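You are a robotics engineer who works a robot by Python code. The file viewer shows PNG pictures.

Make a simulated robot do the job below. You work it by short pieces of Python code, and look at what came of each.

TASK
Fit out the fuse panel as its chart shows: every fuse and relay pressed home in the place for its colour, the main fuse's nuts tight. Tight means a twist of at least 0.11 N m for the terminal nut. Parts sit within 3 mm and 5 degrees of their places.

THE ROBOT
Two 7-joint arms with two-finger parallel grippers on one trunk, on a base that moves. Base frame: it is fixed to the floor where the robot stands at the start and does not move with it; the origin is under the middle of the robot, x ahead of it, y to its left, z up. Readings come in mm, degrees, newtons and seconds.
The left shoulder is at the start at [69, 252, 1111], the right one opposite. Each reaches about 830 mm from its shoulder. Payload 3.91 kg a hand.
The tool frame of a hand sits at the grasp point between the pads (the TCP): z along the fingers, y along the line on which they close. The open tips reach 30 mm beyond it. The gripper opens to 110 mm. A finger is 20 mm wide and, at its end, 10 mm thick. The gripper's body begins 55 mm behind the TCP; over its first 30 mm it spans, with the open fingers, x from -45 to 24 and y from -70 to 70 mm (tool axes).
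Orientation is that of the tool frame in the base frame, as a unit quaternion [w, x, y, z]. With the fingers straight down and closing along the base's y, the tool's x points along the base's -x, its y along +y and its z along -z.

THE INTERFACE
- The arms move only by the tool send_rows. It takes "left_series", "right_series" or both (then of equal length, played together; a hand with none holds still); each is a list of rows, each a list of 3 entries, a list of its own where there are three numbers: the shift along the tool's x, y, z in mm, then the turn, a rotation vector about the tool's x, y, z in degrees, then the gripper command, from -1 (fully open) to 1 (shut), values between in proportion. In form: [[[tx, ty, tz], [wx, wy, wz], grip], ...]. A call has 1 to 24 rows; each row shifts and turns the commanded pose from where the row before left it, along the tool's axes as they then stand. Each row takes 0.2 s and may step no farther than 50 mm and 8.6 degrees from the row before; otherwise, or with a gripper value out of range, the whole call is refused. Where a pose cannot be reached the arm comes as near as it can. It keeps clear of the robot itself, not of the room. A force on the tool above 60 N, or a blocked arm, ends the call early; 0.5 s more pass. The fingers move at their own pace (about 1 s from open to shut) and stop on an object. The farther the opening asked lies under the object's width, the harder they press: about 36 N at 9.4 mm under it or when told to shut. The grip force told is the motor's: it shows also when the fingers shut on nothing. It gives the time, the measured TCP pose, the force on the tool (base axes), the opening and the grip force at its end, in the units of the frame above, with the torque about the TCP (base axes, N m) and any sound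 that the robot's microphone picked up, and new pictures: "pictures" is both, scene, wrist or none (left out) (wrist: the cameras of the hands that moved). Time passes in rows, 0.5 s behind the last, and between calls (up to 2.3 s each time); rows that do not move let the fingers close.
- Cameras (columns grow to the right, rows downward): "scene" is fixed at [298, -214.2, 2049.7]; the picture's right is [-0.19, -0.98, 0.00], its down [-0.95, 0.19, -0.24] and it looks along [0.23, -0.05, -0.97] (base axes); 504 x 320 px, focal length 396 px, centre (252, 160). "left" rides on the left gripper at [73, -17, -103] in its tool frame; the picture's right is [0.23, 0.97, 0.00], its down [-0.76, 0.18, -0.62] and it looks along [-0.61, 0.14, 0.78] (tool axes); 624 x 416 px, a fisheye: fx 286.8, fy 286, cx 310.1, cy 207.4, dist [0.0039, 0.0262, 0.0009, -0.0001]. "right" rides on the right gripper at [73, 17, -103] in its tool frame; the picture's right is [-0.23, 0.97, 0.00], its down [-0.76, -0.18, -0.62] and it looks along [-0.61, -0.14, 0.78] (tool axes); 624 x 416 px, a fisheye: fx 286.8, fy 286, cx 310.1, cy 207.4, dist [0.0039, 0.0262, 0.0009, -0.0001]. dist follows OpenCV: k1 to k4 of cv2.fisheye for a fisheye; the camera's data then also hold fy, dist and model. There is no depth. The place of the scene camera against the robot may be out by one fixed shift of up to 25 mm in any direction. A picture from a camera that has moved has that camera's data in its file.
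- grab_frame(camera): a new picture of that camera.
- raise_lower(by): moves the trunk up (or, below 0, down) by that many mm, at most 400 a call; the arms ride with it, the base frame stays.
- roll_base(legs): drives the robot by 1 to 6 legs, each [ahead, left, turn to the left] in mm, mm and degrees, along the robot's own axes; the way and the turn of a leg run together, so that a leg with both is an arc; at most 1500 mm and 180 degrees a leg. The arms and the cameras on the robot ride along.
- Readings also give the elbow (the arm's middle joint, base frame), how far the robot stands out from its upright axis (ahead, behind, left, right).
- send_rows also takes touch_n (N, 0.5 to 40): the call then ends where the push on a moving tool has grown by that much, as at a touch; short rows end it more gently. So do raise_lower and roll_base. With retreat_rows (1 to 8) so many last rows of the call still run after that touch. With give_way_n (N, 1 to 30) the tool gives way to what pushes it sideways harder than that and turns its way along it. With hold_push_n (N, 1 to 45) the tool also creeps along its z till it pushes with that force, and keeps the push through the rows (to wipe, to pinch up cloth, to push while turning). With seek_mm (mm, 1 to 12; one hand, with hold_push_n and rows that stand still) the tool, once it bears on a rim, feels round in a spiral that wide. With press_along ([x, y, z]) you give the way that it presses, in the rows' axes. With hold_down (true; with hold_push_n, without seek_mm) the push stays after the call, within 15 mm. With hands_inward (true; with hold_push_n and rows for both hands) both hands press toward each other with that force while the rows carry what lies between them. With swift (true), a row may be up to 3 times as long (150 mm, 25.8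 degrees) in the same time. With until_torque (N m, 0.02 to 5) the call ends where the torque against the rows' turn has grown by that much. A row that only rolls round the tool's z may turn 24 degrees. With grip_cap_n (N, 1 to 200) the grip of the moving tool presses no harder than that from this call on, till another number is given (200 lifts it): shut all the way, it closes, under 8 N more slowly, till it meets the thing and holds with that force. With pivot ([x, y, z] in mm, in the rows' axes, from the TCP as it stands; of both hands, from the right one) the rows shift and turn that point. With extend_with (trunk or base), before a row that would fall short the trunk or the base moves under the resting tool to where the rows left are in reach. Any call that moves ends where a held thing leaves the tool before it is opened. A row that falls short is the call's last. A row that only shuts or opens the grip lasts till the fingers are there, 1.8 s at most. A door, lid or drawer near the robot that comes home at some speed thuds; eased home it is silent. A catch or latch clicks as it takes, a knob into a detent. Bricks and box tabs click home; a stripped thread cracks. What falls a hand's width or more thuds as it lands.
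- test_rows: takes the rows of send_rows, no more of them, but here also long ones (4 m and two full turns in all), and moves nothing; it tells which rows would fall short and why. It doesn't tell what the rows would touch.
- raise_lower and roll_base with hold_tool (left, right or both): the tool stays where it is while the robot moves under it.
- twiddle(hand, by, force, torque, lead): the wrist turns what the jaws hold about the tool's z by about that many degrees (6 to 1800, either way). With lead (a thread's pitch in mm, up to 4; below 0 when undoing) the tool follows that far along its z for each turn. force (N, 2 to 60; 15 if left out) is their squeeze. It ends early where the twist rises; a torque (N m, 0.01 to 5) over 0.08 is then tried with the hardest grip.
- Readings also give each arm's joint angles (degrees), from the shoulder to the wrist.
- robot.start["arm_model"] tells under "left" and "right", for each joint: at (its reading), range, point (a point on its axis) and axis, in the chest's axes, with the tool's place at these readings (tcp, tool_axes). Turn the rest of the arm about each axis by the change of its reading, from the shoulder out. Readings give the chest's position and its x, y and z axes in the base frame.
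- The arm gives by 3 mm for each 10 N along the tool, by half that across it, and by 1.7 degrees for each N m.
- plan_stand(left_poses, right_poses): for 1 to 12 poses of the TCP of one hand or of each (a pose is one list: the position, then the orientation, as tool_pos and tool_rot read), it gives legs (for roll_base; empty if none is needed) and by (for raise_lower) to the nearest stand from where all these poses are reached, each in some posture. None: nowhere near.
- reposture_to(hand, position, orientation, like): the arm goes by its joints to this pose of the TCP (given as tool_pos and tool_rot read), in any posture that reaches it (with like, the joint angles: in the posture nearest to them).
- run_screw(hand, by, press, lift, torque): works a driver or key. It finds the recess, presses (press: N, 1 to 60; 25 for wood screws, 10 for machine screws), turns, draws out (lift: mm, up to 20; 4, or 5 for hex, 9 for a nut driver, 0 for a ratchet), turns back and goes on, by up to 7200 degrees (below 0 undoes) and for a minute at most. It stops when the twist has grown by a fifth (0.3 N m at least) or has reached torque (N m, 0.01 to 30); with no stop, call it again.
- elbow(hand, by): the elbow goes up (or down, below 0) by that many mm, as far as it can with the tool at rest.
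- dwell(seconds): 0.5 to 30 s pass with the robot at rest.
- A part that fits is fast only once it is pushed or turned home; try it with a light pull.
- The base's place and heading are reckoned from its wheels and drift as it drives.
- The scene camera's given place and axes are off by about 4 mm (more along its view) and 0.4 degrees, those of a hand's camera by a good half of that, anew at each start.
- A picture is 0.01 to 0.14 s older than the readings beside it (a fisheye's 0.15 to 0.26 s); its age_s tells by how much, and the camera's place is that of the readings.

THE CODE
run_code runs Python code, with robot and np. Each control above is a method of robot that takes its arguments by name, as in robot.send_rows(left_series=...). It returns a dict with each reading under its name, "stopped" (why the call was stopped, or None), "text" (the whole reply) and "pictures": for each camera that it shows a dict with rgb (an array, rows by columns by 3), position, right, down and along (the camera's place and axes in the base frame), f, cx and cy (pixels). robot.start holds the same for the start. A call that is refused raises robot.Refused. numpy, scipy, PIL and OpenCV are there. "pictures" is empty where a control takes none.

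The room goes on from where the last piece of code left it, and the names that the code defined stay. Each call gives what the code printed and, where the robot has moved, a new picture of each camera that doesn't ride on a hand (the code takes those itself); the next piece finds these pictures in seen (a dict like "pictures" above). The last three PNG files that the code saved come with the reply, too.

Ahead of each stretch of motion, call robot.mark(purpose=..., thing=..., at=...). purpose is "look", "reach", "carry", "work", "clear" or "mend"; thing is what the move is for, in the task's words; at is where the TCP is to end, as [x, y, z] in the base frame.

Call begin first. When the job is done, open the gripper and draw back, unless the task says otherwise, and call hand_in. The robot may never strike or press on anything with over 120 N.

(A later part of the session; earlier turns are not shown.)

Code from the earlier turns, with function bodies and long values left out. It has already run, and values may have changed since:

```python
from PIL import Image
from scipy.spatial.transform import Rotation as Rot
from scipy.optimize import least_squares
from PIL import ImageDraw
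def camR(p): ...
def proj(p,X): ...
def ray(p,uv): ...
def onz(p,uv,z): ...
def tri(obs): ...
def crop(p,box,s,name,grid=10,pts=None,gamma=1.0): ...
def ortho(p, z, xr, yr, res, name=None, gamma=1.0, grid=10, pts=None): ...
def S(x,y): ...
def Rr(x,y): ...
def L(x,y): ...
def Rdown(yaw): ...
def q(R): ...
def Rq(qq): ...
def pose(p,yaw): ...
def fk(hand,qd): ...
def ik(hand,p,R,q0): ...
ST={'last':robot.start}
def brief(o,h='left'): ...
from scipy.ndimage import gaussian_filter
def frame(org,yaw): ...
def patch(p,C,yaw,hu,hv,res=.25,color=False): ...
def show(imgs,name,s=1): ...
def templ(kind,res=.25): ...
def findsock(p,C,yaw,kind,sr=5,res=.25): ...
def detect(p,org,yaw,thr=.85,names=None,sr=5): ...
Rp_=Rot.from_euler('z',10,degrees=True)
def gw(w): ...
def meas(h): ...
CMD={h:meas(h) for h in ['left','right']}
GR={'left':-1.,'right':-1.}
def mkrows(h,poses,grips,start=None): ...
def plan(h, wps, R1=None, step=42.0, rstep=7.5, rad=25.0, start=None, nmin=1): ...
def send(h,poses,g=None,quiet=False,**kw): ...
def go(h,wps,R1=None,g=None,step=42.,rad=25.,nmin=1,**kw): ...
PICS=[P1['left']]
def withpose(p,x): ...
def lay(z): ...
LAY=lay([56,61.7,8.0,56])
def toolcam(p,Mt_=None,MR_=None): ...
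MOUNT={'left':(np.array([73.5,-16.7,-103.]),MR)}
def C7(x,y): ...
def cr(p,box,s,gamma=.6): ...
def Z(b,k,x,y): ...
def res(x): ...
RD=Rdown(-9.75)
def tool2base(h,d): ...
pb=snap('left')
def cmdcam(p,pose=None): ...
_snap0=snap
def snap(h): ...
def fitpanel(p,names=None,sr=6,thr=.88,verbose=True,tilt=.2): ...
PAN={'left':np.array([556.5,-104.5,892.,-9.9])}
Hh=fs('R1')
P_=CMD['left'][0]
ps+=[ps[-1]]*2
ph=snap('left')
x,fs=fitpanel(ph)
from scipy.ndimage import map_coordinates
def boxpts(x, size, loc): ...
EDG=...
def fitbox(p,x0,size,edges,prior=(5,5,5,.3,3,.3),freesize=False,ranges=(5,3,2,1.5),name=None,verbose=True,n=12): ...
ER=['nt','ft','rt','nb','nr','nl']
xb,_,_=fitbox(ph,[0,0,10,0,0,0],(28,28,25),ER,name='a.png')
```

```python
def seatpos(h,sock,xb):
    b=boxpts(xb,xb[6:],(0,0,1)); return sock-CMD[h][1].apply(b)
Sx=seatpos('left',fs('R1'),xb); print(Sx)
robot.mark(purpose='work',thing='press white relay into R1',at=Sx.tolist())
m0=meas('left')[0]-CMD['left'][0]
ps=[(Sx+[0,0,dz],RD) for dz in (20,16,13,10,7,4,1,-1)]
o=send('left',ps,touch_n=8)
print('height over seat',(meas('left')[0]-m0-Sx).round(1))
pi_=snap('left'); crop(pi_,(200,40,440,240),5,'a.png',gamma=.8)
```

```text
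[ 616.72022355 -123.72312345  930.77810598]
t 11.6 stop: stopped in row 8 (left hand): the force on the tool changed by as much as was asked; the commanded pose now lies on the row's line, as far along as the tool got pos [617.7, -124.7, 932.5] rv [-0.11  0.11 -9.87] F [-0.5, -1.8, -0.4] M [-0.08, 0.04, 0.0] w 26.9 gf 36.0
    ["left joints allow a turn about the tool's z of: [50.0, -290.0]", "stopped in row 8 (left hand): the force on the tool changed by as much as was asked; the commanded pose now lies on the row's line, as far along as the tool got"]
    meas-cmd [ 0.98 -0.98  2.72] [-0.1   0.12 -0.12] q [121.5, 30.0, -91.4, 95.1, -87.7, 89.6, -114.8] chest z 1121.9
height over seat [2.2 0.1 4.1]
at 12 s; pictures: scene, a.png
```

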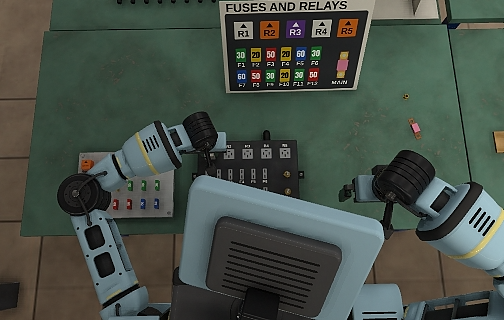

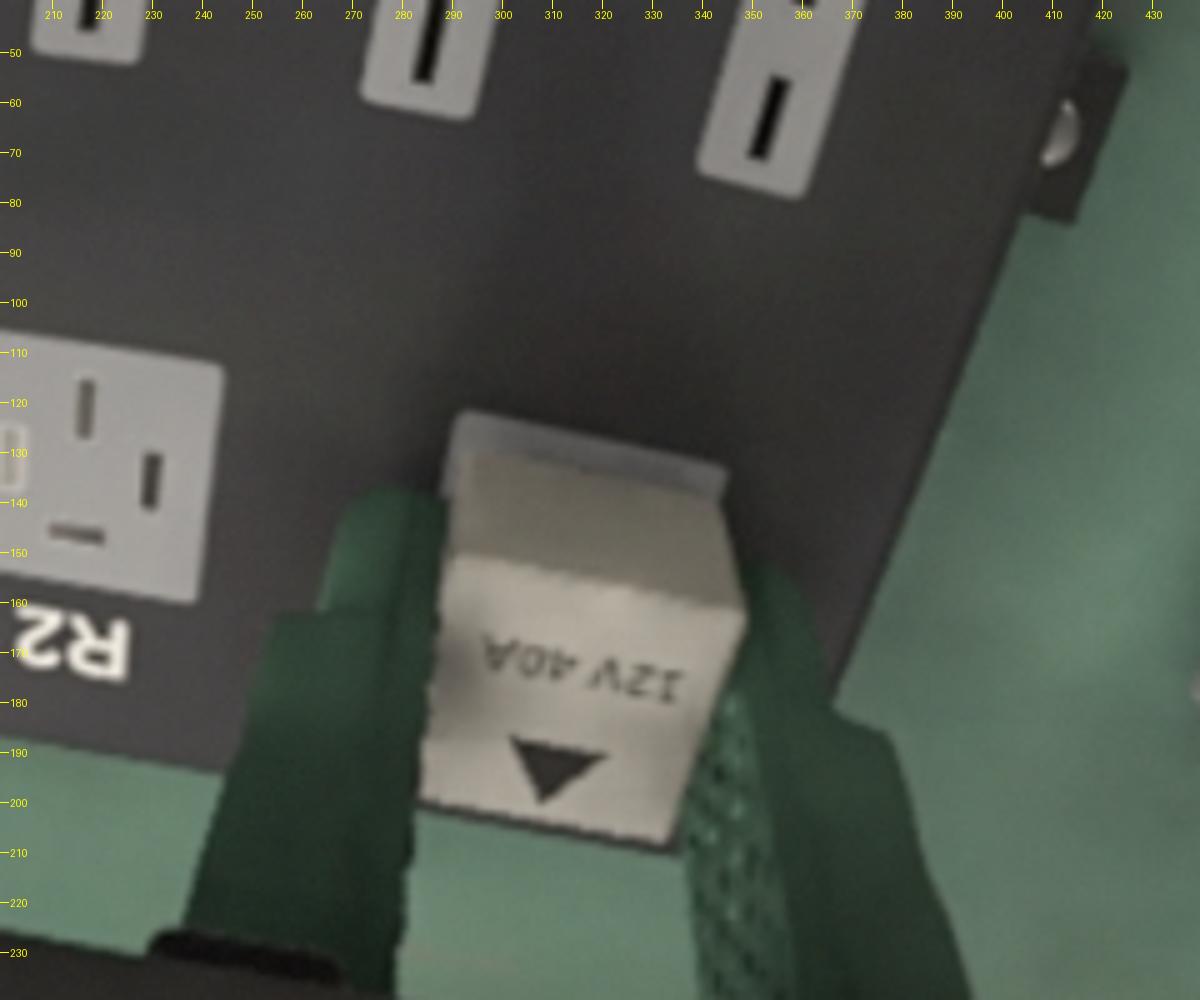

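```python
CMD['left']=(Sx+[0,0,4],RD); pi_['cmd']=CMD['left']; PAN['left']=x[:4].copy()
def gap(p,k,xb,edges):
    r_=fitpanel(p,verbose=True)
    xb_,_,_=fitbox(p,xb[:6],xb[6:],edges,prior=(2,1,2,.3,2,.3),ranges=(3,2,1.5))
    if r_:
        P,R=p['cmd']; b=P+R.apply(boxpts(xb_,xb_[6:],(0,0,1))); print('part bottom - socket',Rp_.apply(b-r_[1](k)).round(2))
gap(pi_,'R1',xb,ER)
o=send('left',[CMD['left']]*6,hold_push_n=30)
pj=snap('left'); crop(pj,(200,40,440,240),5,'a.png',gamma=.8)
pj['cmd']=(Sx,RD); gap(pj,'R1',xb,ER)
```

```text
panel [ 5.5610e+02 -1.0535e+02  8.9601e+02 -9.7100e+00  1.3000e-01  0.0000e+00] n ['F1', 'R2', 'R3', 'R4'] rms px 0.07
box [0.21, -0.26, 9.34, -0.37, -0.71, -0.31, 28.0, 28.0, 25.0] n 66 / 72 med 0.12 bottom [-0.1  -0.1  34.34]
part bottom - socket [1.25 0.02 4.47]
t 13.0 stop: None pos [617.5, -124.4, 928.0] rv [-0.11  0.   -9.87] F [-1.4, 0.5, 29.5] M [0.16, 0.27, -0.02] w 26.9 gf 35.9
    ["left joints allow a turn about the tool's z of: [50.0, -280.0]", 'heard: snap']
    meas-cmd [ 0.78 -0.68 -6.78] [-0.11  0.01 -0.12] q [120.7, 29.8, -91.5, 94.8, -88.4, 89.2, -115.0] chest z 1122.0
panel [ 5.5608e+02 -1.0526e+02  8.9791e+02 -9.7400e+00  1.2000e-01 -1.0000e-02] n ['F1', 'R2', 'R3', 'R4'] rms px 0.06
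box [2.54, -1.34, 5.47, 0.44, 2.6, -0.22, 28.0, 28.0, 25.0] n 71 / 72 med 0.18 bottom [ 3.67 -1.53 30.44]
part bottom - socket [-2.48 -1.48  2.46]
at 13 s; pictures: scene, a.png
```

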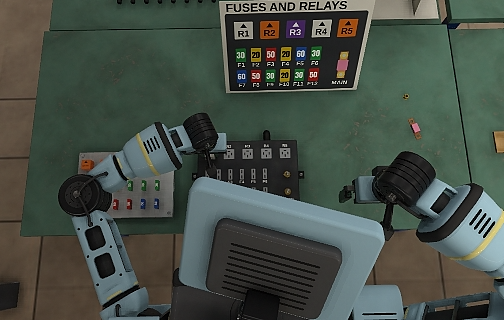

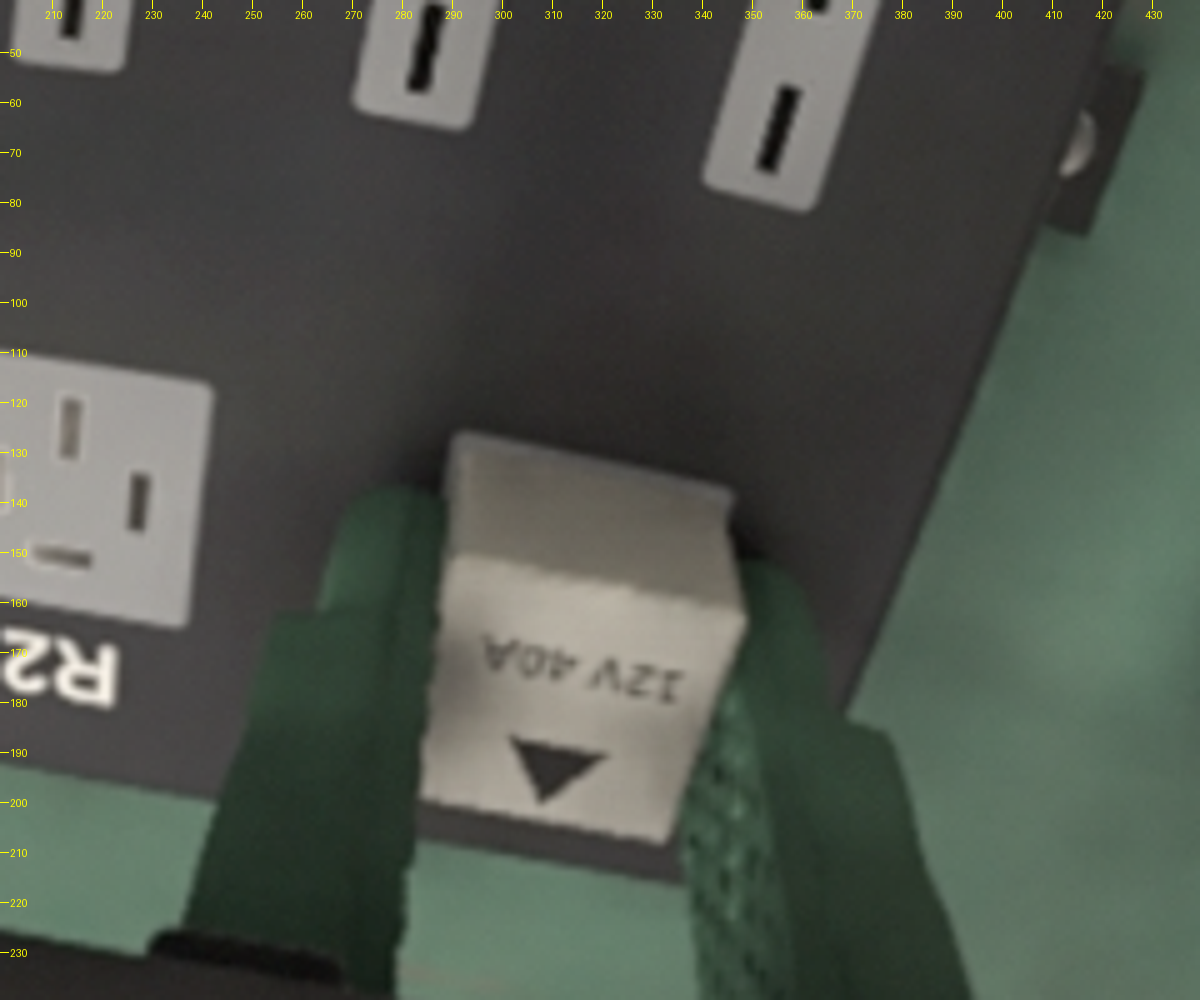

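```python
CMD['left']=(Sx.copy(),RD)
robot.mark(purpose='work',thing='light pull on white relay in R1',at=(Sx+[0,0,1.5]).tolist())
o=send('left',[(Sx+[0,0,1.5],RD)]*3)
```

```text
t 13.7 stop: None pos [617.6, -124.4, 928.0] rv [-0.11  0.   -9.87] F [-1.5, 0.8, 27.4] M [0.11, 0.24, 0.02] w 26.9 gf 36.7
    ["left joints allow a turn about the tool's z of: [50.0, -280.0]"]
    meas-cmd [ 0.88 -0.68 -4.28] [-0.11  0.01 -0.12] q [120.7, 29.8, -91.4, 94.8, -88.5, 89.3, -115.0] chest z 1122.0
at 14 s; pictures: scene
```

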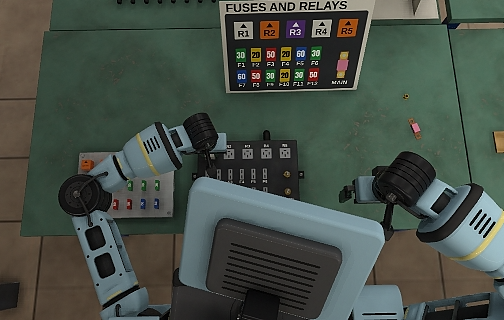

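```python
CMD['left']=(Sx+[0,0,-8.2],RD)
o=send('left',[(Sx+[0,0,dz],RD) for dz in(-4,-.5,1,1,1)])
```

```text
t 14.8 stop: None pos [617.6, -124.4, 928.0] rv [-0.11  0.   -9.87] F [2.2, -3.0, 9.0] M [-0.01, 0.04, -0.01] w 26.9 gf 35.7
    ["left joints allow a turn about the tool's z of: [50.0, -280.0]"]
    meas-cmd [ 0.88 -0.68 -3.78] [-0.11  0.01 -0.12] q [120.7, 30.0, -91.3, 95.2, -88.5, 89.3, -114.8] chest z 1121.3
at 15 s; pictures: scene
```

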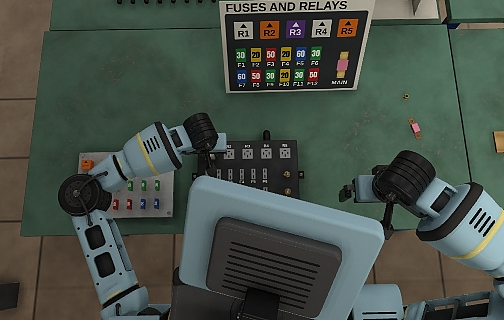

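```python
CMD['left']=(Sx+[0,0,-4.5],RD)
o=send('left',[(Sx+[0,0,dz],RD) for dz in(-1,2,2,2)])
print(o['text'])
```

```text
t 15.7 stop: None pos [617.7, -124.3, 928.1] rv [-0.23  0.   -9.87] F [-0.5, -6.4, -5.1] M [-0.1, -0.04, 0.02] w 26.9 gf 36.5
    ["left joints allow a turn about the tool's z of: [50.0, -290.0]"]
    meas-cmd [ 0.98 -0.58 -4.68] [-0.23  0.02 -0.12] q [120.7, 30.1, -91.3, 95.3, -88.4, 89.3, -114.8] chest z 1120.9
t: 15.7
left_tool_pos: [617.7, -124.3, 928.1]
left_tool_rot: [0.0, 0.086, 0.996, -0.002]
left_contact_force: [-0.5, -6.4, -5.1]
left_mean force: [-0.39, -5.82, -4.45]
left_moment: [-0.1, -0.04, 0.02]
left_grip_width: 26.9
left_grasp_force: 36.5
left_joint angles: [120.7, 30.1, -91.3, 95.3, -88.4, 89.3, -114.8]
left_elbow: [510.5, 164.1, 1119.2]
right_tool_pos: [378.1, -468.4, 1203.8]
right_tool_rot: [0.0, 0.086, 0.996, 0.001]
right_contact_force: [0.4, -0.2, -0.5]
right_mean force: [0.02, 0.0, 0.36]
right_moment: [0.02, -0.01, 0.02]
right_grip_width: 110.2
right_grasp_force: 0.1
right_joint angles: [20.1, 136.4, 43.3, 114.3, -37.0, 91.7, -132.5]
right_elbow: [123.6, -638.4, 1359.8]
left joints allow a turn about the tool's z of: [50.0, -290.0]
trunk travel left (down, up): [-376.0, 139.0]
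robot x, y, heading: [77.0, -156.6, -9.9]
stands out: [577.0, 299.0, 457.0, 547.0]
chest position: [126.6, -167.1, 1120.9]
chest axes: [[0.8621, -0.1496, -0.4841], [0.1712, 0.9852, 0.0005], [0.4769, -0.0833, 0.875]]
at 16 s; pictures: scene
```

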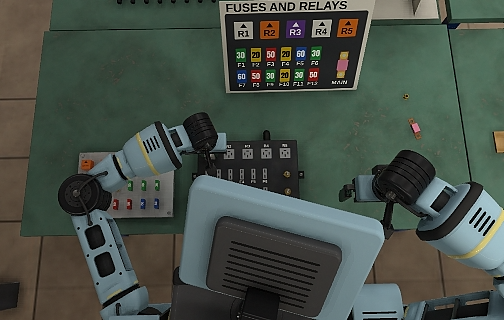

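```python
def resync(h): CMD[h]=(meas(h)[0],CMD[h][1])
def sock_in_tool(p,k,**kw):
    r_=fitpanel(p,**kw); P,R=p['cmd']; return R.inv().apply(r_[1](k)-P)
pk=snap('left'); pk['cmd']=(Sx,RD)
print('seated socket in tool',sock_in_tool(pj,'R1').round(2),sock_in_tool(pk,'R1').round(2))
resync('left'); CMD['left']=(CMD['left'][0]+[0,.8,2.3],RD)
TRf=frame((619.3,22.5,0),-9.75)
def release(h,w,thing):
    robot.mark(purpose='clear',thing=thing,at=(CMD[h][0]+[0,0,35]).tolist())
    return send(h,[CMD[h]],gw(w),quiet=True)
def reach(thing,xy,zh,w,zc=975,zg=900):
    robot.mark(purpose='reach',thing=thing,at=[xy[0],xy[1],zg])
    P_=CMD['left'][0]
    ps=plan('left',[[P_[0],P_[1],zc],[xy[0],xy[1],zc],[xy[0],xy[1],zh]],RD,step=42,rad=25); ps+=[ps[-1]]
    gs=[GR['left']]*2+[gw(w)]*(len(ps)-2)
    o=send('left',ps,gs); return snap('left')
o=release('left',38,'white relay in R1'); brief(o)
pt=reach('white relay',TRf(0,57),940,42)
crop(pt,(0,0,624,416),2,'a.png',grid=0)
xt,_,_=fitbox(pt,[0,0,51,0,0,0],(28,28,25),['nt','ft','rt','lt','nb'],prior=(5,5,5,.3,.3,3),name='b.png',ranges=(7,5,3,2,1.5))
```

```text
panel [ 5.5608e+02 -1.0526e+02  8.9791e+02 -9.7400e+00  1.2000e-01 -1.0000e-02] n ['F1', 'R2', 'R3', 'R4'] rms px 0.06
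panel [ 5.5604e+02 -1.0534e+02  8.9789e+02 -9.6900e+00  1.8000e-01 -3.0000e-02] n ['F1', 'R2', 'R3', 'R4'] rms px 0.06
seated socket in tool [ 1.19 -0.06 32.9 ] [ 1.21 -0.09 32.92]
t 17.1 stop: None pos [617.7, -124.2, 928.2] rv [-0.23  0.   -9.87] F [-0.3, -0.4, 0.9] M [0.01, 0.0, -0.04] w 37.7 gf 0.1
    ["left joints allow a turn about the tool's z of: [50.0, -290.0]"]
t 19.4 stop: None pos [630.2, 77.3, 938.0] rv [ 0.11 -0.11 -9.98] F [0.1, 0.5, -0.6] M [0.02, 0.0, 0.02] w 41.8 gf 0.1
    ["left joints allow a turn about the tool's z of: [30.0, -300.0]"]
    meas-cmd [ 1.25 -1.38 -2.  ] [ 0.1  -0.12 -0.23] q [119.0, 59.0, -88.2, 103.7, -89.4, 92.0, -135.3] chest z 1124.1
box [-0.2, -0.46, 50.21, -0.01, 0.24, -1.11, 28.0, 28.0, 25.0] n 59 / 60 med 0.15 bottom [-0.1  -0.46 75.21]
at 19 s; pictures: scene, a.png, b.png
```

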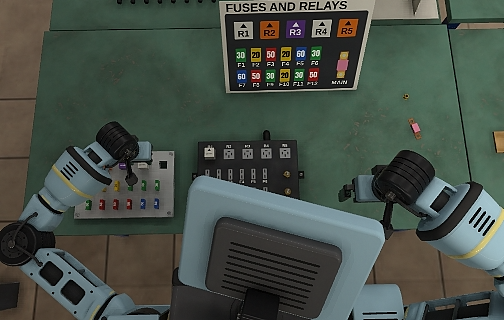

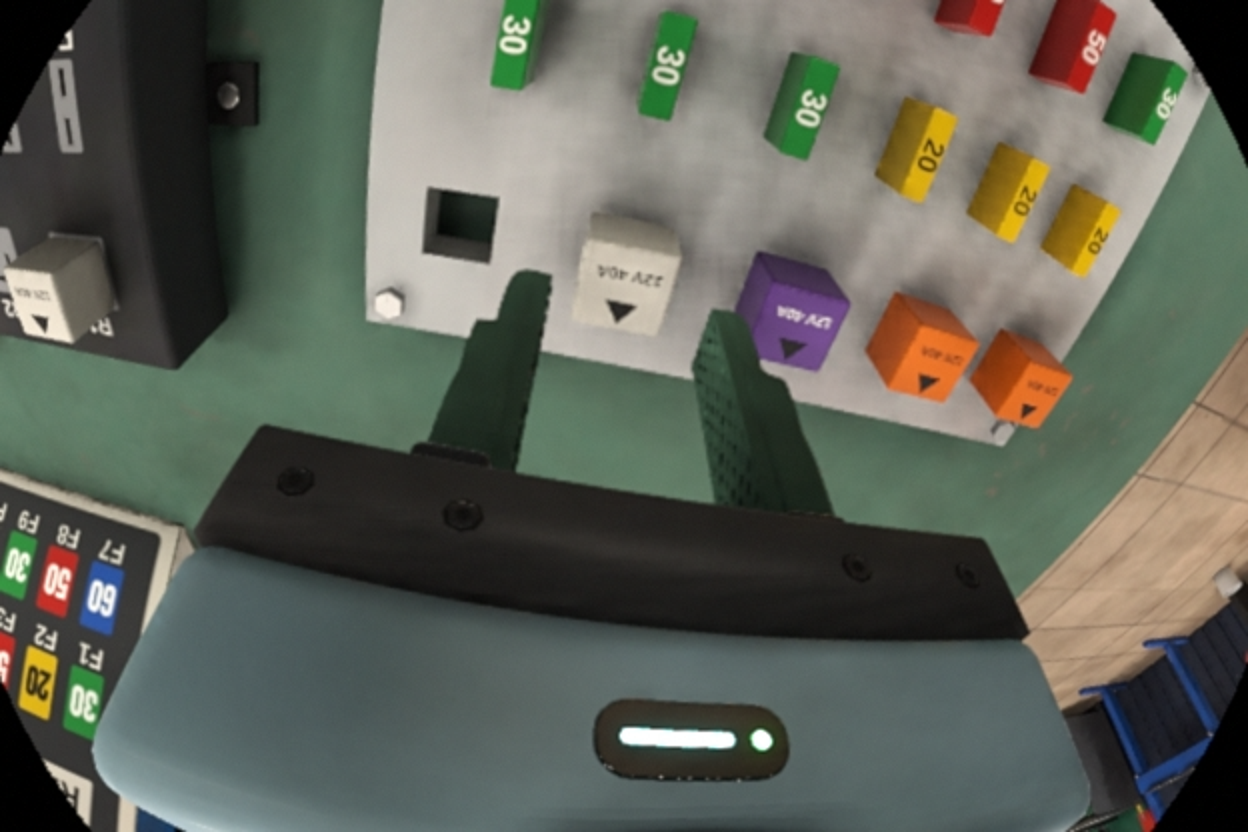

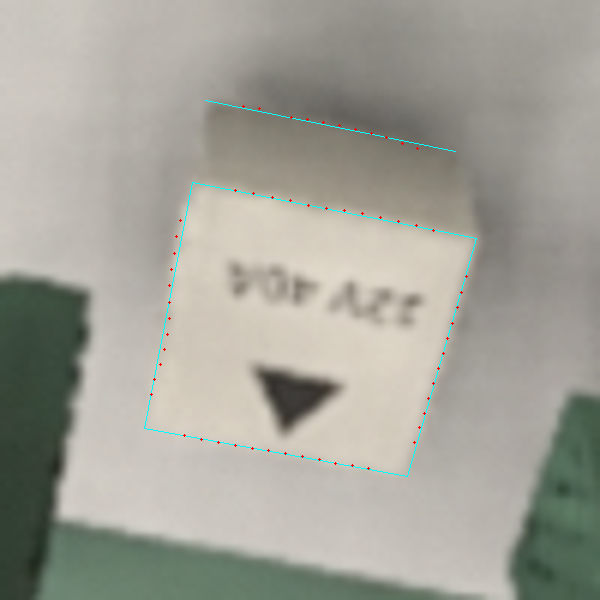

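```python
def grab(xt,ztop,w,off=(0.3,0.3)):
    T=tool2base('left',[xt[0]+off[0],xt[1]+off[1],xt[2]-ztop]); P_=CMD['left'][0]
    ps=plan('left',[[T[0],T[1],P_[2]-10],T],RD,step=22,nmin=3,rad=8)
    o=send('left',ps+[ps[-1]],[gw(w)]*len(ps)+[gw(w)],quiet=True)
    o=send('left',[CMD['left']],1.0); return o
def carry(thing,k,zh,zc):
    x0=PAN['left']; s_=frame(x0[:3],x0[3])(*LAY[k])
    robot.mark(purpose='carry',thing=f'{thing} to {k}',at=[s_[0],s_[1],930])
    P_=CMD['left'][0]
    ps=plan('left',[[P_[0],P_[1],zc],[s_[0],s_[1],zc],[s_[0],s_[1],zh]],RD,step=40,rad=25); ps+=[ps[-1]]*2
    o=send('left',ps); return snap('left')
PAN['left']=np.array([556.3,-104.6,896.,-9.75])
grab(xt,10.5,38)
ph=carry('white relay','R4',956,985)
crop(ph,(0,0,624,416),2,'a.png',grid=0)
xb,_,_=fitbox(ph,[0,0,10,0,0,0],(28,28,25),ER,name='b.png')
st=sock_in_tool(ph,'R4'); print(st)
```

```text
t 20.9 stop: None pos [629.2, 79.8, 898.7] rv [ 0.11 -0.23 -9.98] F [0.5, 0.1, 0.1] M [-0.03, 0.01, 0.02] w 26.9 gf 36.1
    ["left joints allow a turn about the tool's z of: [30.0, -300.0]"]
    meas-cmd [ 0.37  1.27 -1.59] [ 0.09 -0.24 -0.23] q [117.5, 59.2, -92.2, 103.8, -91.6, 86.9, -135.3] chest z 1120.8
t 24.2 stop: None pos [587.5, -291.7, 954.8] rv [ 0.11 -0.23 -9.98] F [0.2, 0.2, -1.0] M [0.0, 0.02, 0.0] w 26.9 gf 36.3
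    ["left joints allow a turn about the tool's z of: [60.0, -280.0]"]
    meas-cmd [ 0.2  -3.19 -1.2 ] [ 0.09 -0.24 -0.23] q [122.9, 2.9, -90.0, 74.6, -86.3, 91.3, -108.3] chest z 1120.7
box [-0.55, -0.41, 7.25, 0.28, -0.31, -0.1, 28.0, 28.0, 25.0] n 68 / 72 med 0.06 bottom [-0.69 -0.53 32.25]
panel [ 5.5616e+02 -1.0425e+02  8.9447e+02 -9.7600e+00 -2.2000e-01  2.3000e-01] n ['F1', 'F7', 'F2', 'F8', 'F3', 'F4', 'F5', 'F6', 'R2', 'R3', 'R5'] rms px 0.07
[ 0.22161515  0.3119311  60.9388492 ]
at 24 s; pictures: scene, a.png, b.png
```

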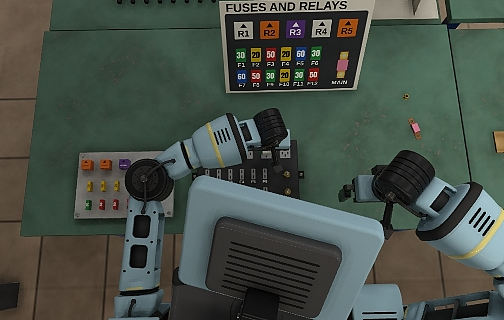

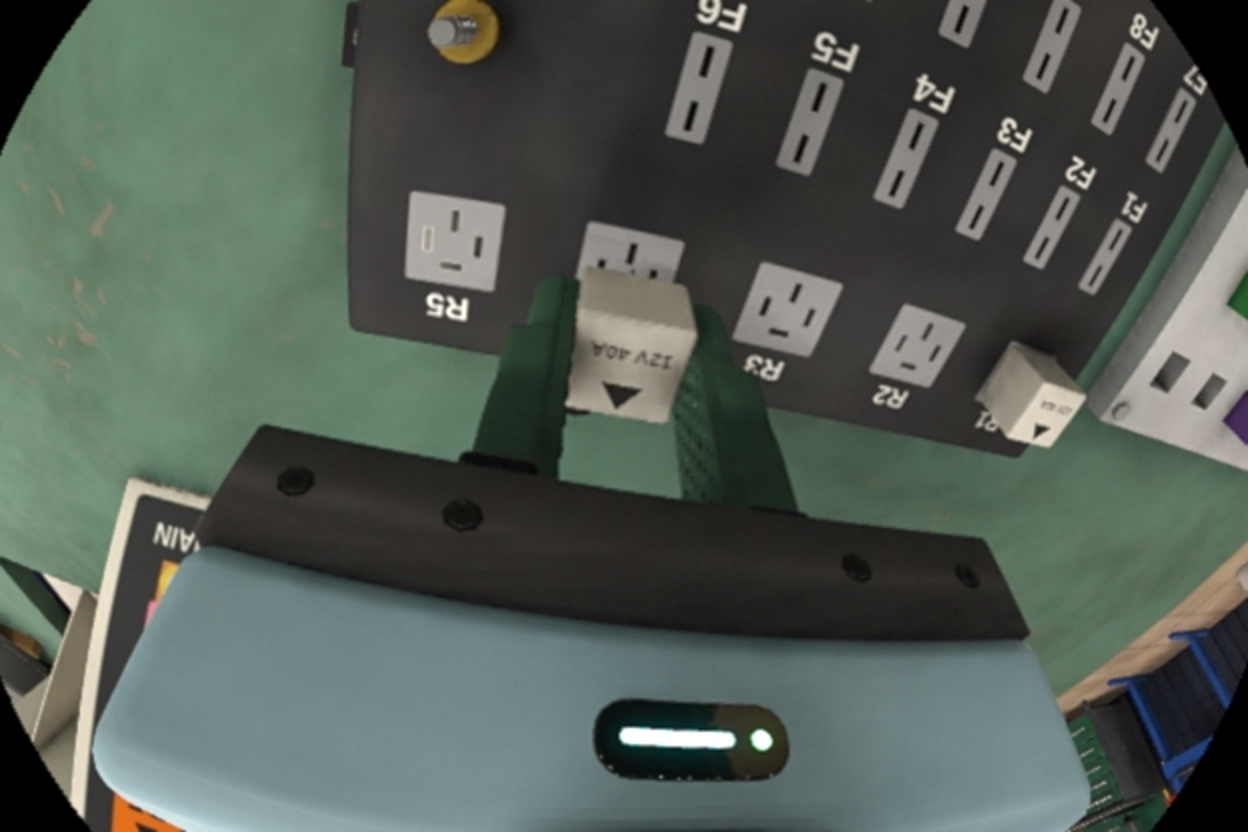

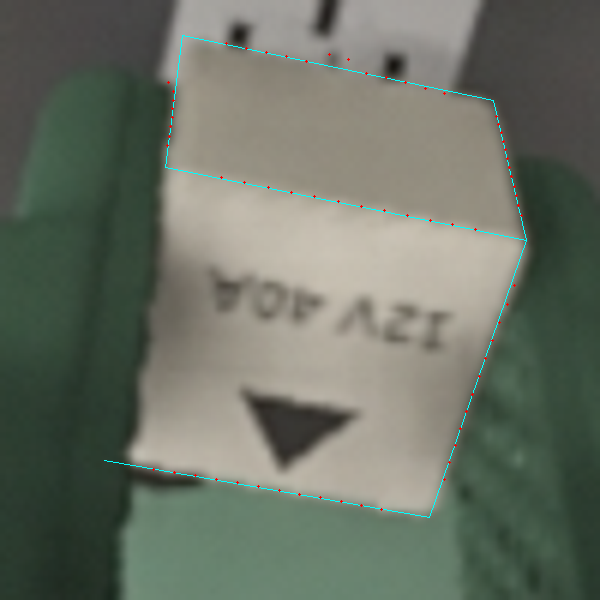

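```python
def press(thing,k,st,bot,F=28,extra=16):
    Sx=tool2base('left',np.array(st)-bot); h0=CMD['left'][0][2]-Sx[2]
    robot.mark(purpose='work',thing=f'press {thing} home in {k}',at=Sx.tolist())
    m0=meas('left')[0]-CMD['left'][0]
    dzs=[d for d in np.arange(h0-5,-extra-1,-5.)]
    o=send('left',[(Sx+[0,0,dz],RD) for dz in dzs],touch_n=F,quiet=True)
    hgt=(meas('left')[0]-m0-Sx); ex=[x for x in o['text'].split('\n') if x.startswith(('heard','stopped'))]
    print(k,'t',o['t'],'over seat',hgt.round(1),'F',o['left_contact_force'],ex)
    CMD['left']=(Sx.copy(),RD)
    return o,Sx,hgt
BR=np.array([.6,.3,-1.3])
o,Sx,hgt=press('white relay','R4',st,boxpts(xb,xb[6:],(0,0,1))+BR)
pj=snap('left'); crop(pj,(200,40,440,240),5,'a.png',gamma=.8)
print(sock_in_tool(pj,'R4').round(2))
```

```text
R4 t 26.7 over seat [0.7 1.7 1.4] F [-1.7, -2.0, 2.0] ['heard: snap', "stopped in row 9 (left hand): the force on the tool changed by as much as was asked; the commanded pose now lies on the row's line, as far along as the tool got"]
panel [ 5.5576e+02 -1.0418e+02  8.9366e+02 -9.6800e+00 -2.4000e-01  7.0000e-02] n ['F1', 'F2', 'F3', 'F4', 'F5', 'R2', 'R5'] rms px 0.05
[ 0.06 -0.14 31.62]
at 27 s; pictures: scene, a.png
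```

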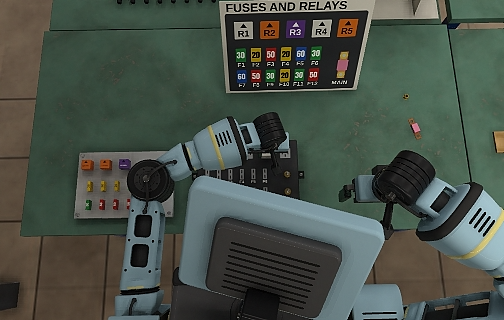

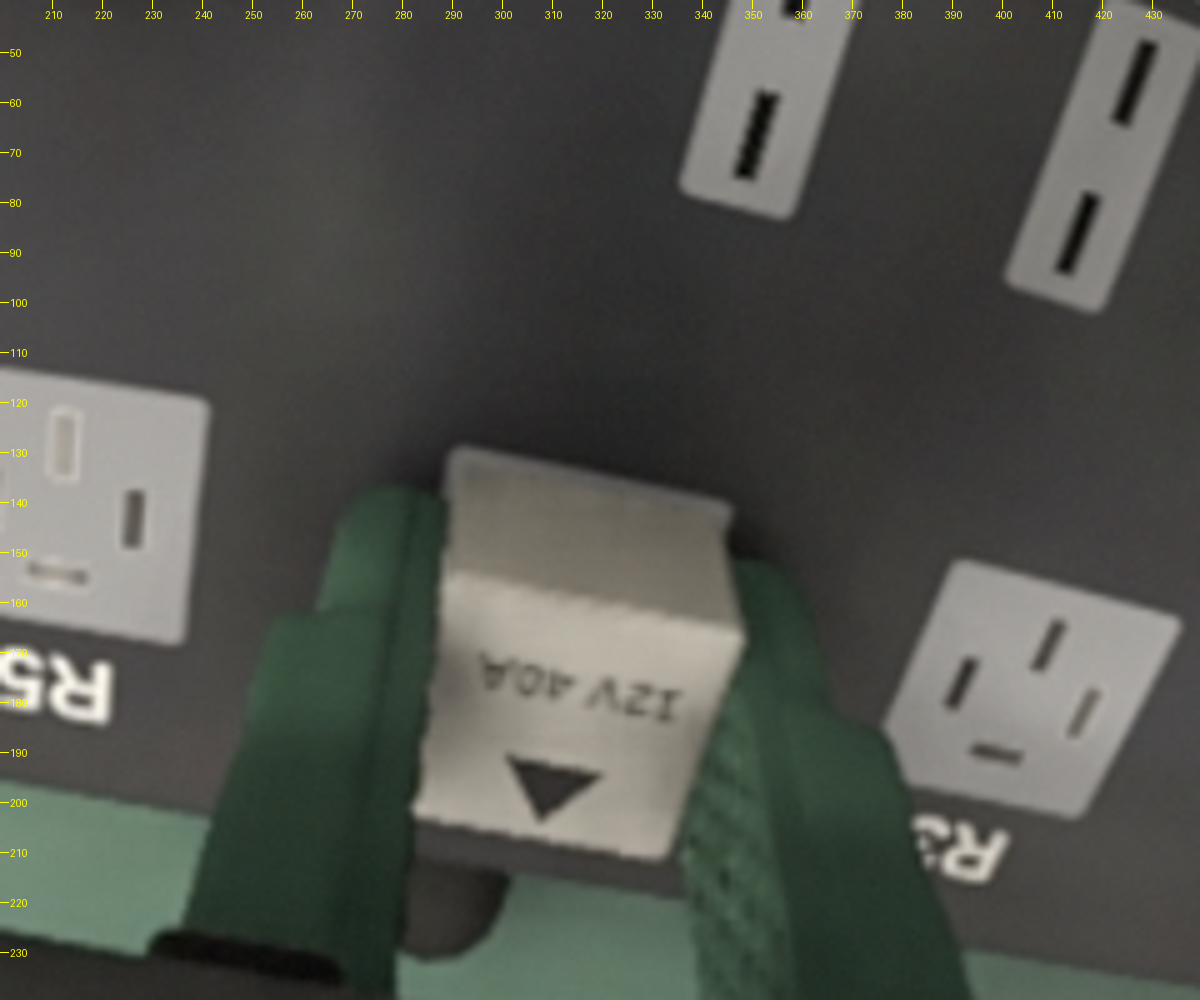

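```python
BR=np.array([.75,.35,-.9])
def pull(thing,k):
    Sx=CMD['left'][0].copy(); f0=ST['last']['left_contact_force'][2]; z0=meas('left')[0][2]
    d=float(np.clip((f0+5)/2.,1.5,8))
    robot.mark(purpose='work',thing=f'light pull on {thing} in {k}',at=(Sx+[0,0,d]).tolist())
    o=send('left',[(Sx+[0,0,d],RD)]*3,quiet=True)
    f=o['left_contact_force']; dz=meas('left')[0][2]-z0
    print('pull',round(d,1),'F',f,'moved',round(dz,1),[x for x in o['text'].split('\n') if x.startswith(('heard','stopped'))])
    return f[2]<-2.5
def fitrelay_tray(pt): return fitbox(pt,[0,0,51,0,0,0],(28,28,25),['nt','ft','rt','lt','nb'],prior=(5,5,5,.3,.3,3),name=True,ranges=(7,5,3,2,1.5))
ok=pull('white relay','R4')
assert ok
release('left',38,'white relay in R4')
pt=reach('purple relay',TRf(0,114),940,42)
xt,med,fr=fitrelay_tray(pt)
assert med<.35 and fr>.8 and np.hypot(*xt[:2])<4 and abs(xt[2]-51)<5
grab(xt,12,38)
ph=carry('purple relay','R3',956,985)
xb,med,fr=fitbox(ph,[0,0,10,0,0,0],(28,28,25),ER,name=True)
st=sock_in_tool(ph,'R3'); print(st)
show([pt['vis'],ph['vis']],'b.png'); crop(ph,(0,0,624,416),2,'a.png',grid=0)
```

```text
pull 3.5 F [0.1, -5.0, -4.5] moved 0.0 []
t 32.0 stop: None pos [637.4, 133.6, 938.3] rv [ 0.11  0.23 -9.98] F [0.2, 0.5, -0.1] M [0.01, -0.02, -0.01] w 41.7 gf 0.0
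    ["left joints allow a turn about the tool's z of: [20.0, -310.0]"]
    meas-cmd [-1.21 -1.25 -1.7 ] [ 0.13  0.22 -0.23] q [118.7, 64.5, -87.8, 100.5, -89.6, 92.4, -144.1] chest z 1124.5
box [-1.73, -0.49, 55.31, -0.16, 0.61, -0.69, 28.0, 28.0, 25.0] n 60 / 60 med 0.29 bottom [-1.46 -0.42 80.31]
t 33.7 stop: None pos [639.7, 133.9, 898.3] rv [ 0.    0.11 -9.98] F [0.3, 0.1, 4.0] M [-0.04, -0.02, -0.03] w 27.2 gf 35.9
    ["left joints allow a turn about the tool's z of: [20.0, -310.0]"]
    meas-cmd [-0.28 -0.52  1.61] [ 0.01  0.11 -0.23] q [114.2, 64.3, -89.0, 100.1, -92.4, 87.5, -144.2] chest z 1124.5
t 37.1 stop: None pos [596.1, -233.8, 953.6] rv [ 0.    0.23 -9.98] F [0.0, -0.4, 0.0] M [-0.02, -0.01, 0.04] w 27.2 gf 35.9
    ["left joints allow a turn about the tool's z of: [60.0, -280.0]"]
    meas-cmd [-0.69 -0.48 -2.4 ] [ 0.02  0.23 -0.23] q [122.3, 12.6, -89.6, 83.8, -86.5, 91.6, -108.8] chest z 1124.0
box [-0.86, 0.04, 7.86, 0.06, -0.14, -0.01, 28.0, 28.0, 25.0] n 71 / 72 med 0.19 bottom [-9.200e-01  1.000e-02  3.286e+01]
panel [ 5.5768e+02 -1.0563e+02  8.9451e+02 -9.6900e+00 -1.7000e-01  4.0000e-02] n ['F1', 'F7', 'F2', 'F3', 'F4', 'F5', 'R2', 'R5'] rms px 0.08
[-1.66211068 -0.71390689 61.14234648]
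at 37 s; pictures: scene, b.png, a.png
```

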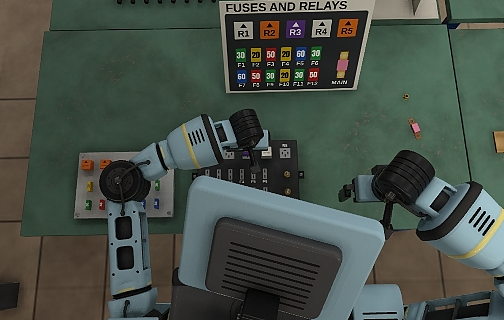

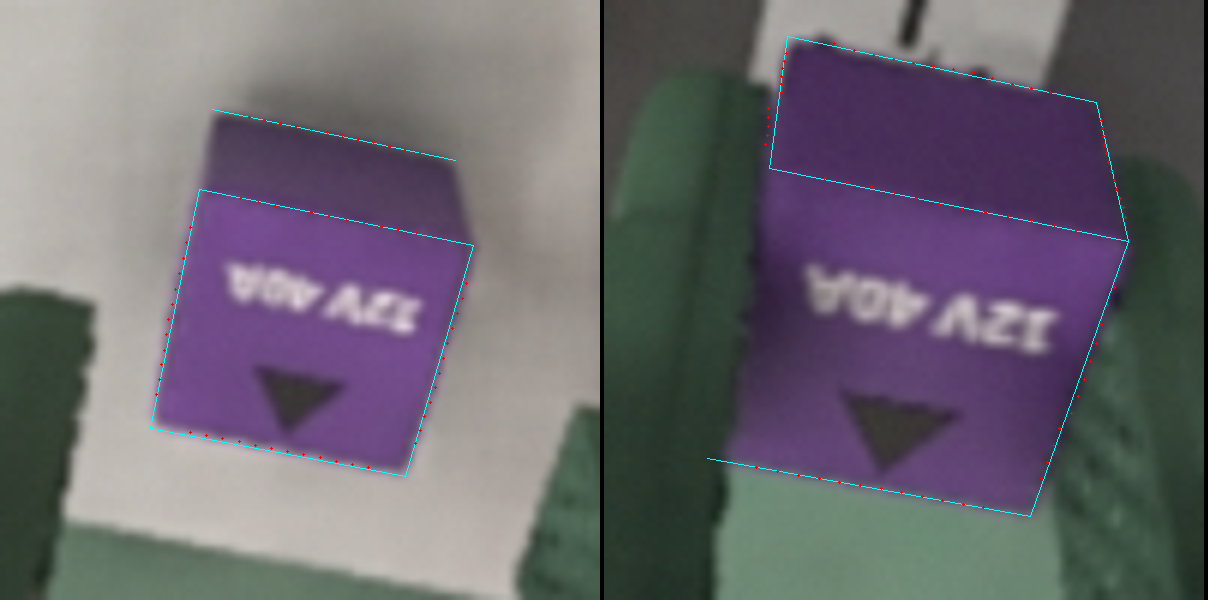

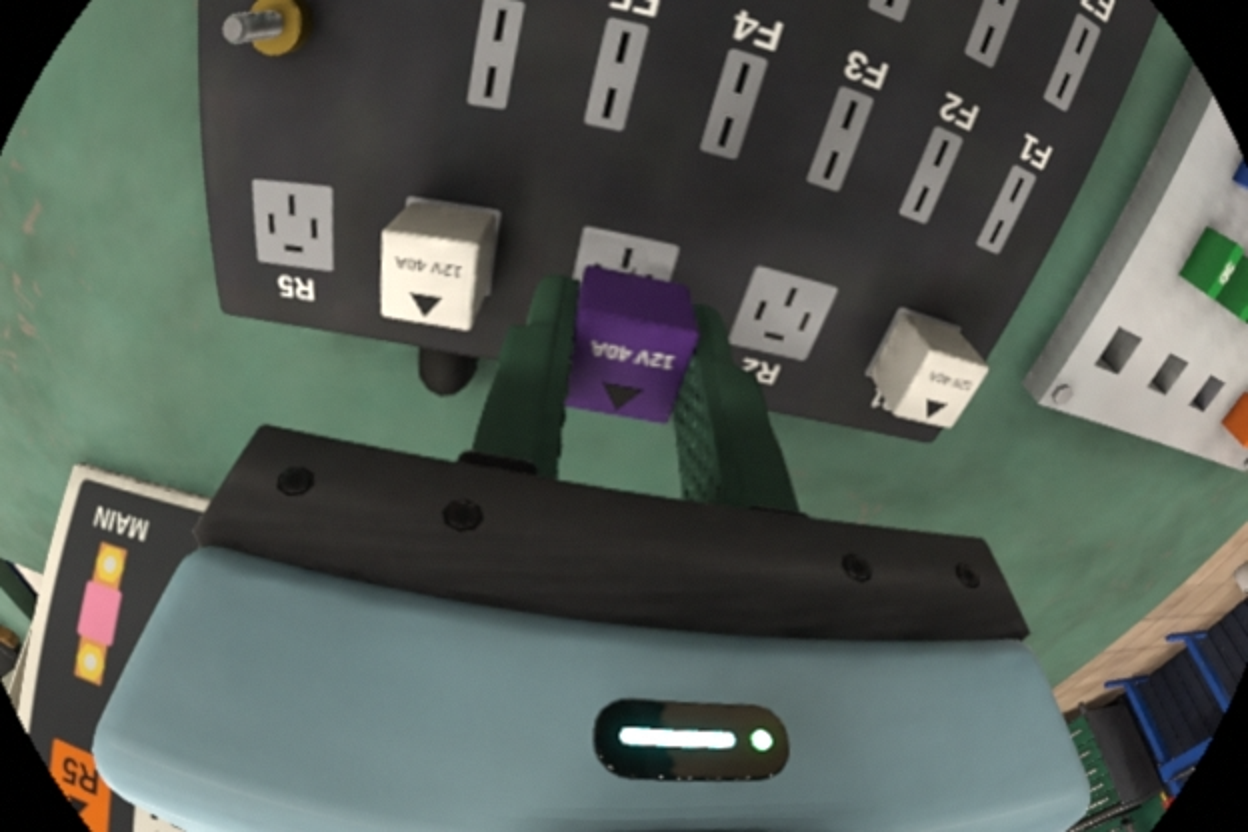

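```python
o,Sx,hgt=press('purple relay','R3',st,np.array([-.05,0,31.6]))
pj=snap('left'); crop(pj,(200,40,440,240),5,'a.png',gamma=.8)
print(sock_in_tool(pj,'R3').round(2))
```

```text
R3 t 39.8 over seat [-0.1  0.1  1.3] F [-2.4, 1.2, 3.5] ['heard: snap', "stopped in row 9 (left hand): the force on the tool changed by as much as was asked; the commanded pose now lies on the row's line, as far along as the tool got"]
panel [ 5.5669e+02 -1.0551e+02  8.9540e+02 -9.6500e+00 -2.3000e-01 -1.0000e-02] n ['F1', 'F7', 'F2', 'F3', 'F4', 'R5'] rms px 0.11
[ 8.500e-01 -1.000e-02  3.054e+01]
at 40 s; pictures: scene, a.png
```

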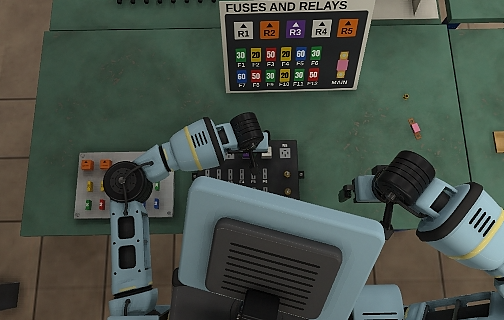

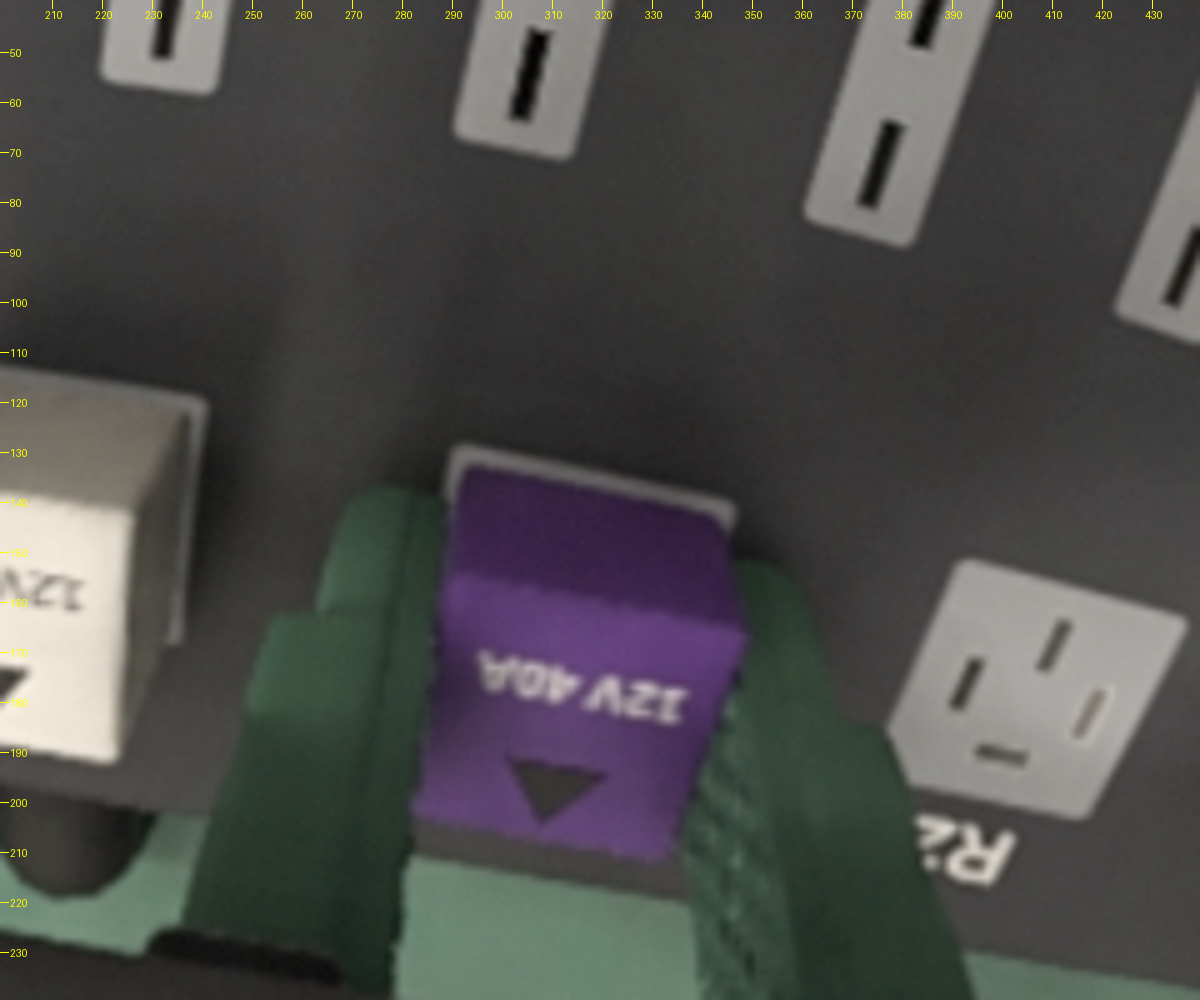

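```python
assert pull('purple relay','R3')
release('left',38,'purple relay in R3')
VIS=[]
def do_relay(thing,v,k):
    pt=reach(thing,TRf(0,v),940,42)
    xt,med,fr=fitbox(pt,[0,0,51.5,0,0,0],(28,28,25),['nt','ft','rt','lt','nb'],prior=(5,5,.1,.3,.3,3),name=True,ranges=(7,5,3,2,1.5))
    VIS.append(pt['vis'])
    assert med<.5 and fr>.75 and np.hypot(*xt[:2])<4.5
    grab(xt,14.5,38)
    assert 25.5<ST['last']['left_grip_width']<28.5
    ph=carry(thing,k,958,988)
    xb,med,fr=fitbox(ph,[0,0,12,0,0,0],(28,28,25),ER,name=True,ranges=(7,5,3,2,1.5)); VIS.append(ph['vis'])
    st=sock_in_tool(ph,k); print('socket',st.round(2))
    assert med<.35 and fr>.75 and np.hypot(*xb[:2])<3 and np.hypot(*st[:2])<5 and abs(xb[4])<2
    o,Sx,hgt=press(thing,k,st,boxpts(xb,xb[6:],(0,0,1))+BR)
    pj=snap('left'); VIS.append(cr(pj,(265,110,365,210),6,.8))
    assert 'snap' in o['text'] and hgt[2]<3.5
    print('seated',sock_in_tool(pj,k,verbose=False).round(2))
    assert pull(thing,k)
    release('left',38,f'{thing} in {k}')
try:
    do_relay('orange relay',171,'R5')
finally:
    show(VIS,'a.png')
```

```text
pull 4.2 F [-1.5, -2.1, -7.2] moved 0.0 []
t 44.7 stop: None pos [647.5, 190.8, 939.5] rv [ 0.    0.23 -9.98] F [0.1, -1.0, 0.4] M [0.01, 0.03, -0.02] w 42.0 gf 0.1
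    ["left joints allow a turn about the tool's z of: [20.0, -320.0]"]
    meas-cmd [-0.76 -0.23 -0.5 ] [ 0.02  0.23 -0.23] q [120.2, 68.9, -89.5, 95.5, -89.2, 91.9, -153.5] chest z 1124.3
box [-2.59, -1.49, 54.38, 0.02, 0.13, -0.7, 28.0, 28.0, 25.0] n 60 / 60 med 0.13 bottom [-2.53 -1.5  79.38]
t 46.2 stop: None pos [646.8, 188.5, 898.7] rv [ 0.    0.23 -9.98] F [-0.8, 0.1, 0.2] M [-0.01, 0.02, 0.01] w 26.8 gf 36.0
    ["left joints allow a turn about the tool's z of: [20.0, -320.0]"]
    meas-cmd [-3.51 -0.97 -1.42] [ 0.02  0.23 -0.23] q [115.8, 68.6, -90.6, 95.2, -91.3, 86.8, -153.5] chest z 1124.3
t 50.3 stop: None pos [577.4, -343.5, 954.0] rv [ 0.    0.23 -9.98] F [0.9, 0.9, -0.4] M [0.0, -0.01, 0.0] w 26.7 gf 36.7
    ["left joints allow a turn about the tool's z of: [60.0, -280.0]"]
    meas-cmd [-0.42  0.2  -4.  ] [ 0.02  0.23 -0.23] q [122.3, -6.9, -89.3, 63.5, -86.9, 91.8, -109.6] chest z 1122.1
box [-1.03, 0.07, 8.5, -0.25, -0.54, -0.14, 28.0, 28.0, 25.0] n 72 / 72 med 0.14 bottom [-1.26  0.18 33.5 ]
panel [ 5.5700e+02 -1.0611e+02  8.9765e+02 -9.7100e+00 -1.3000e-01  1.0000e-02] n ['F1', 'F2', 'F8', 'F3', 'F9', 'F4', 'F10', 'F5', 'F6', 'R2'] rms px 0.06
socket [-1.12 -1.33 59.8 ]
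R5 t 52.3 over seat [ 0.4 -0.4 -0.7] F [3.2, 1.5, 21.3] ['heard: snap']
seated [ 0.51  0.5  32.65]
pull 8.0 F [2.2, 1.4, 5.1] moved 0.0 []
Traceback (most recent call last):
  File "code35", line 23, in <module>
    do_relay('orange relay',171,'R5')
    ~~~~~~~~^^^^^^^^^^^^^^^^^^^^^^^^^
  File "code35", line 20, in do_relay
    assert pull(thing,k)
           ~~~~^^^^^^^^^
AssertionError
at 53 s; pictures: scene, a.png
```

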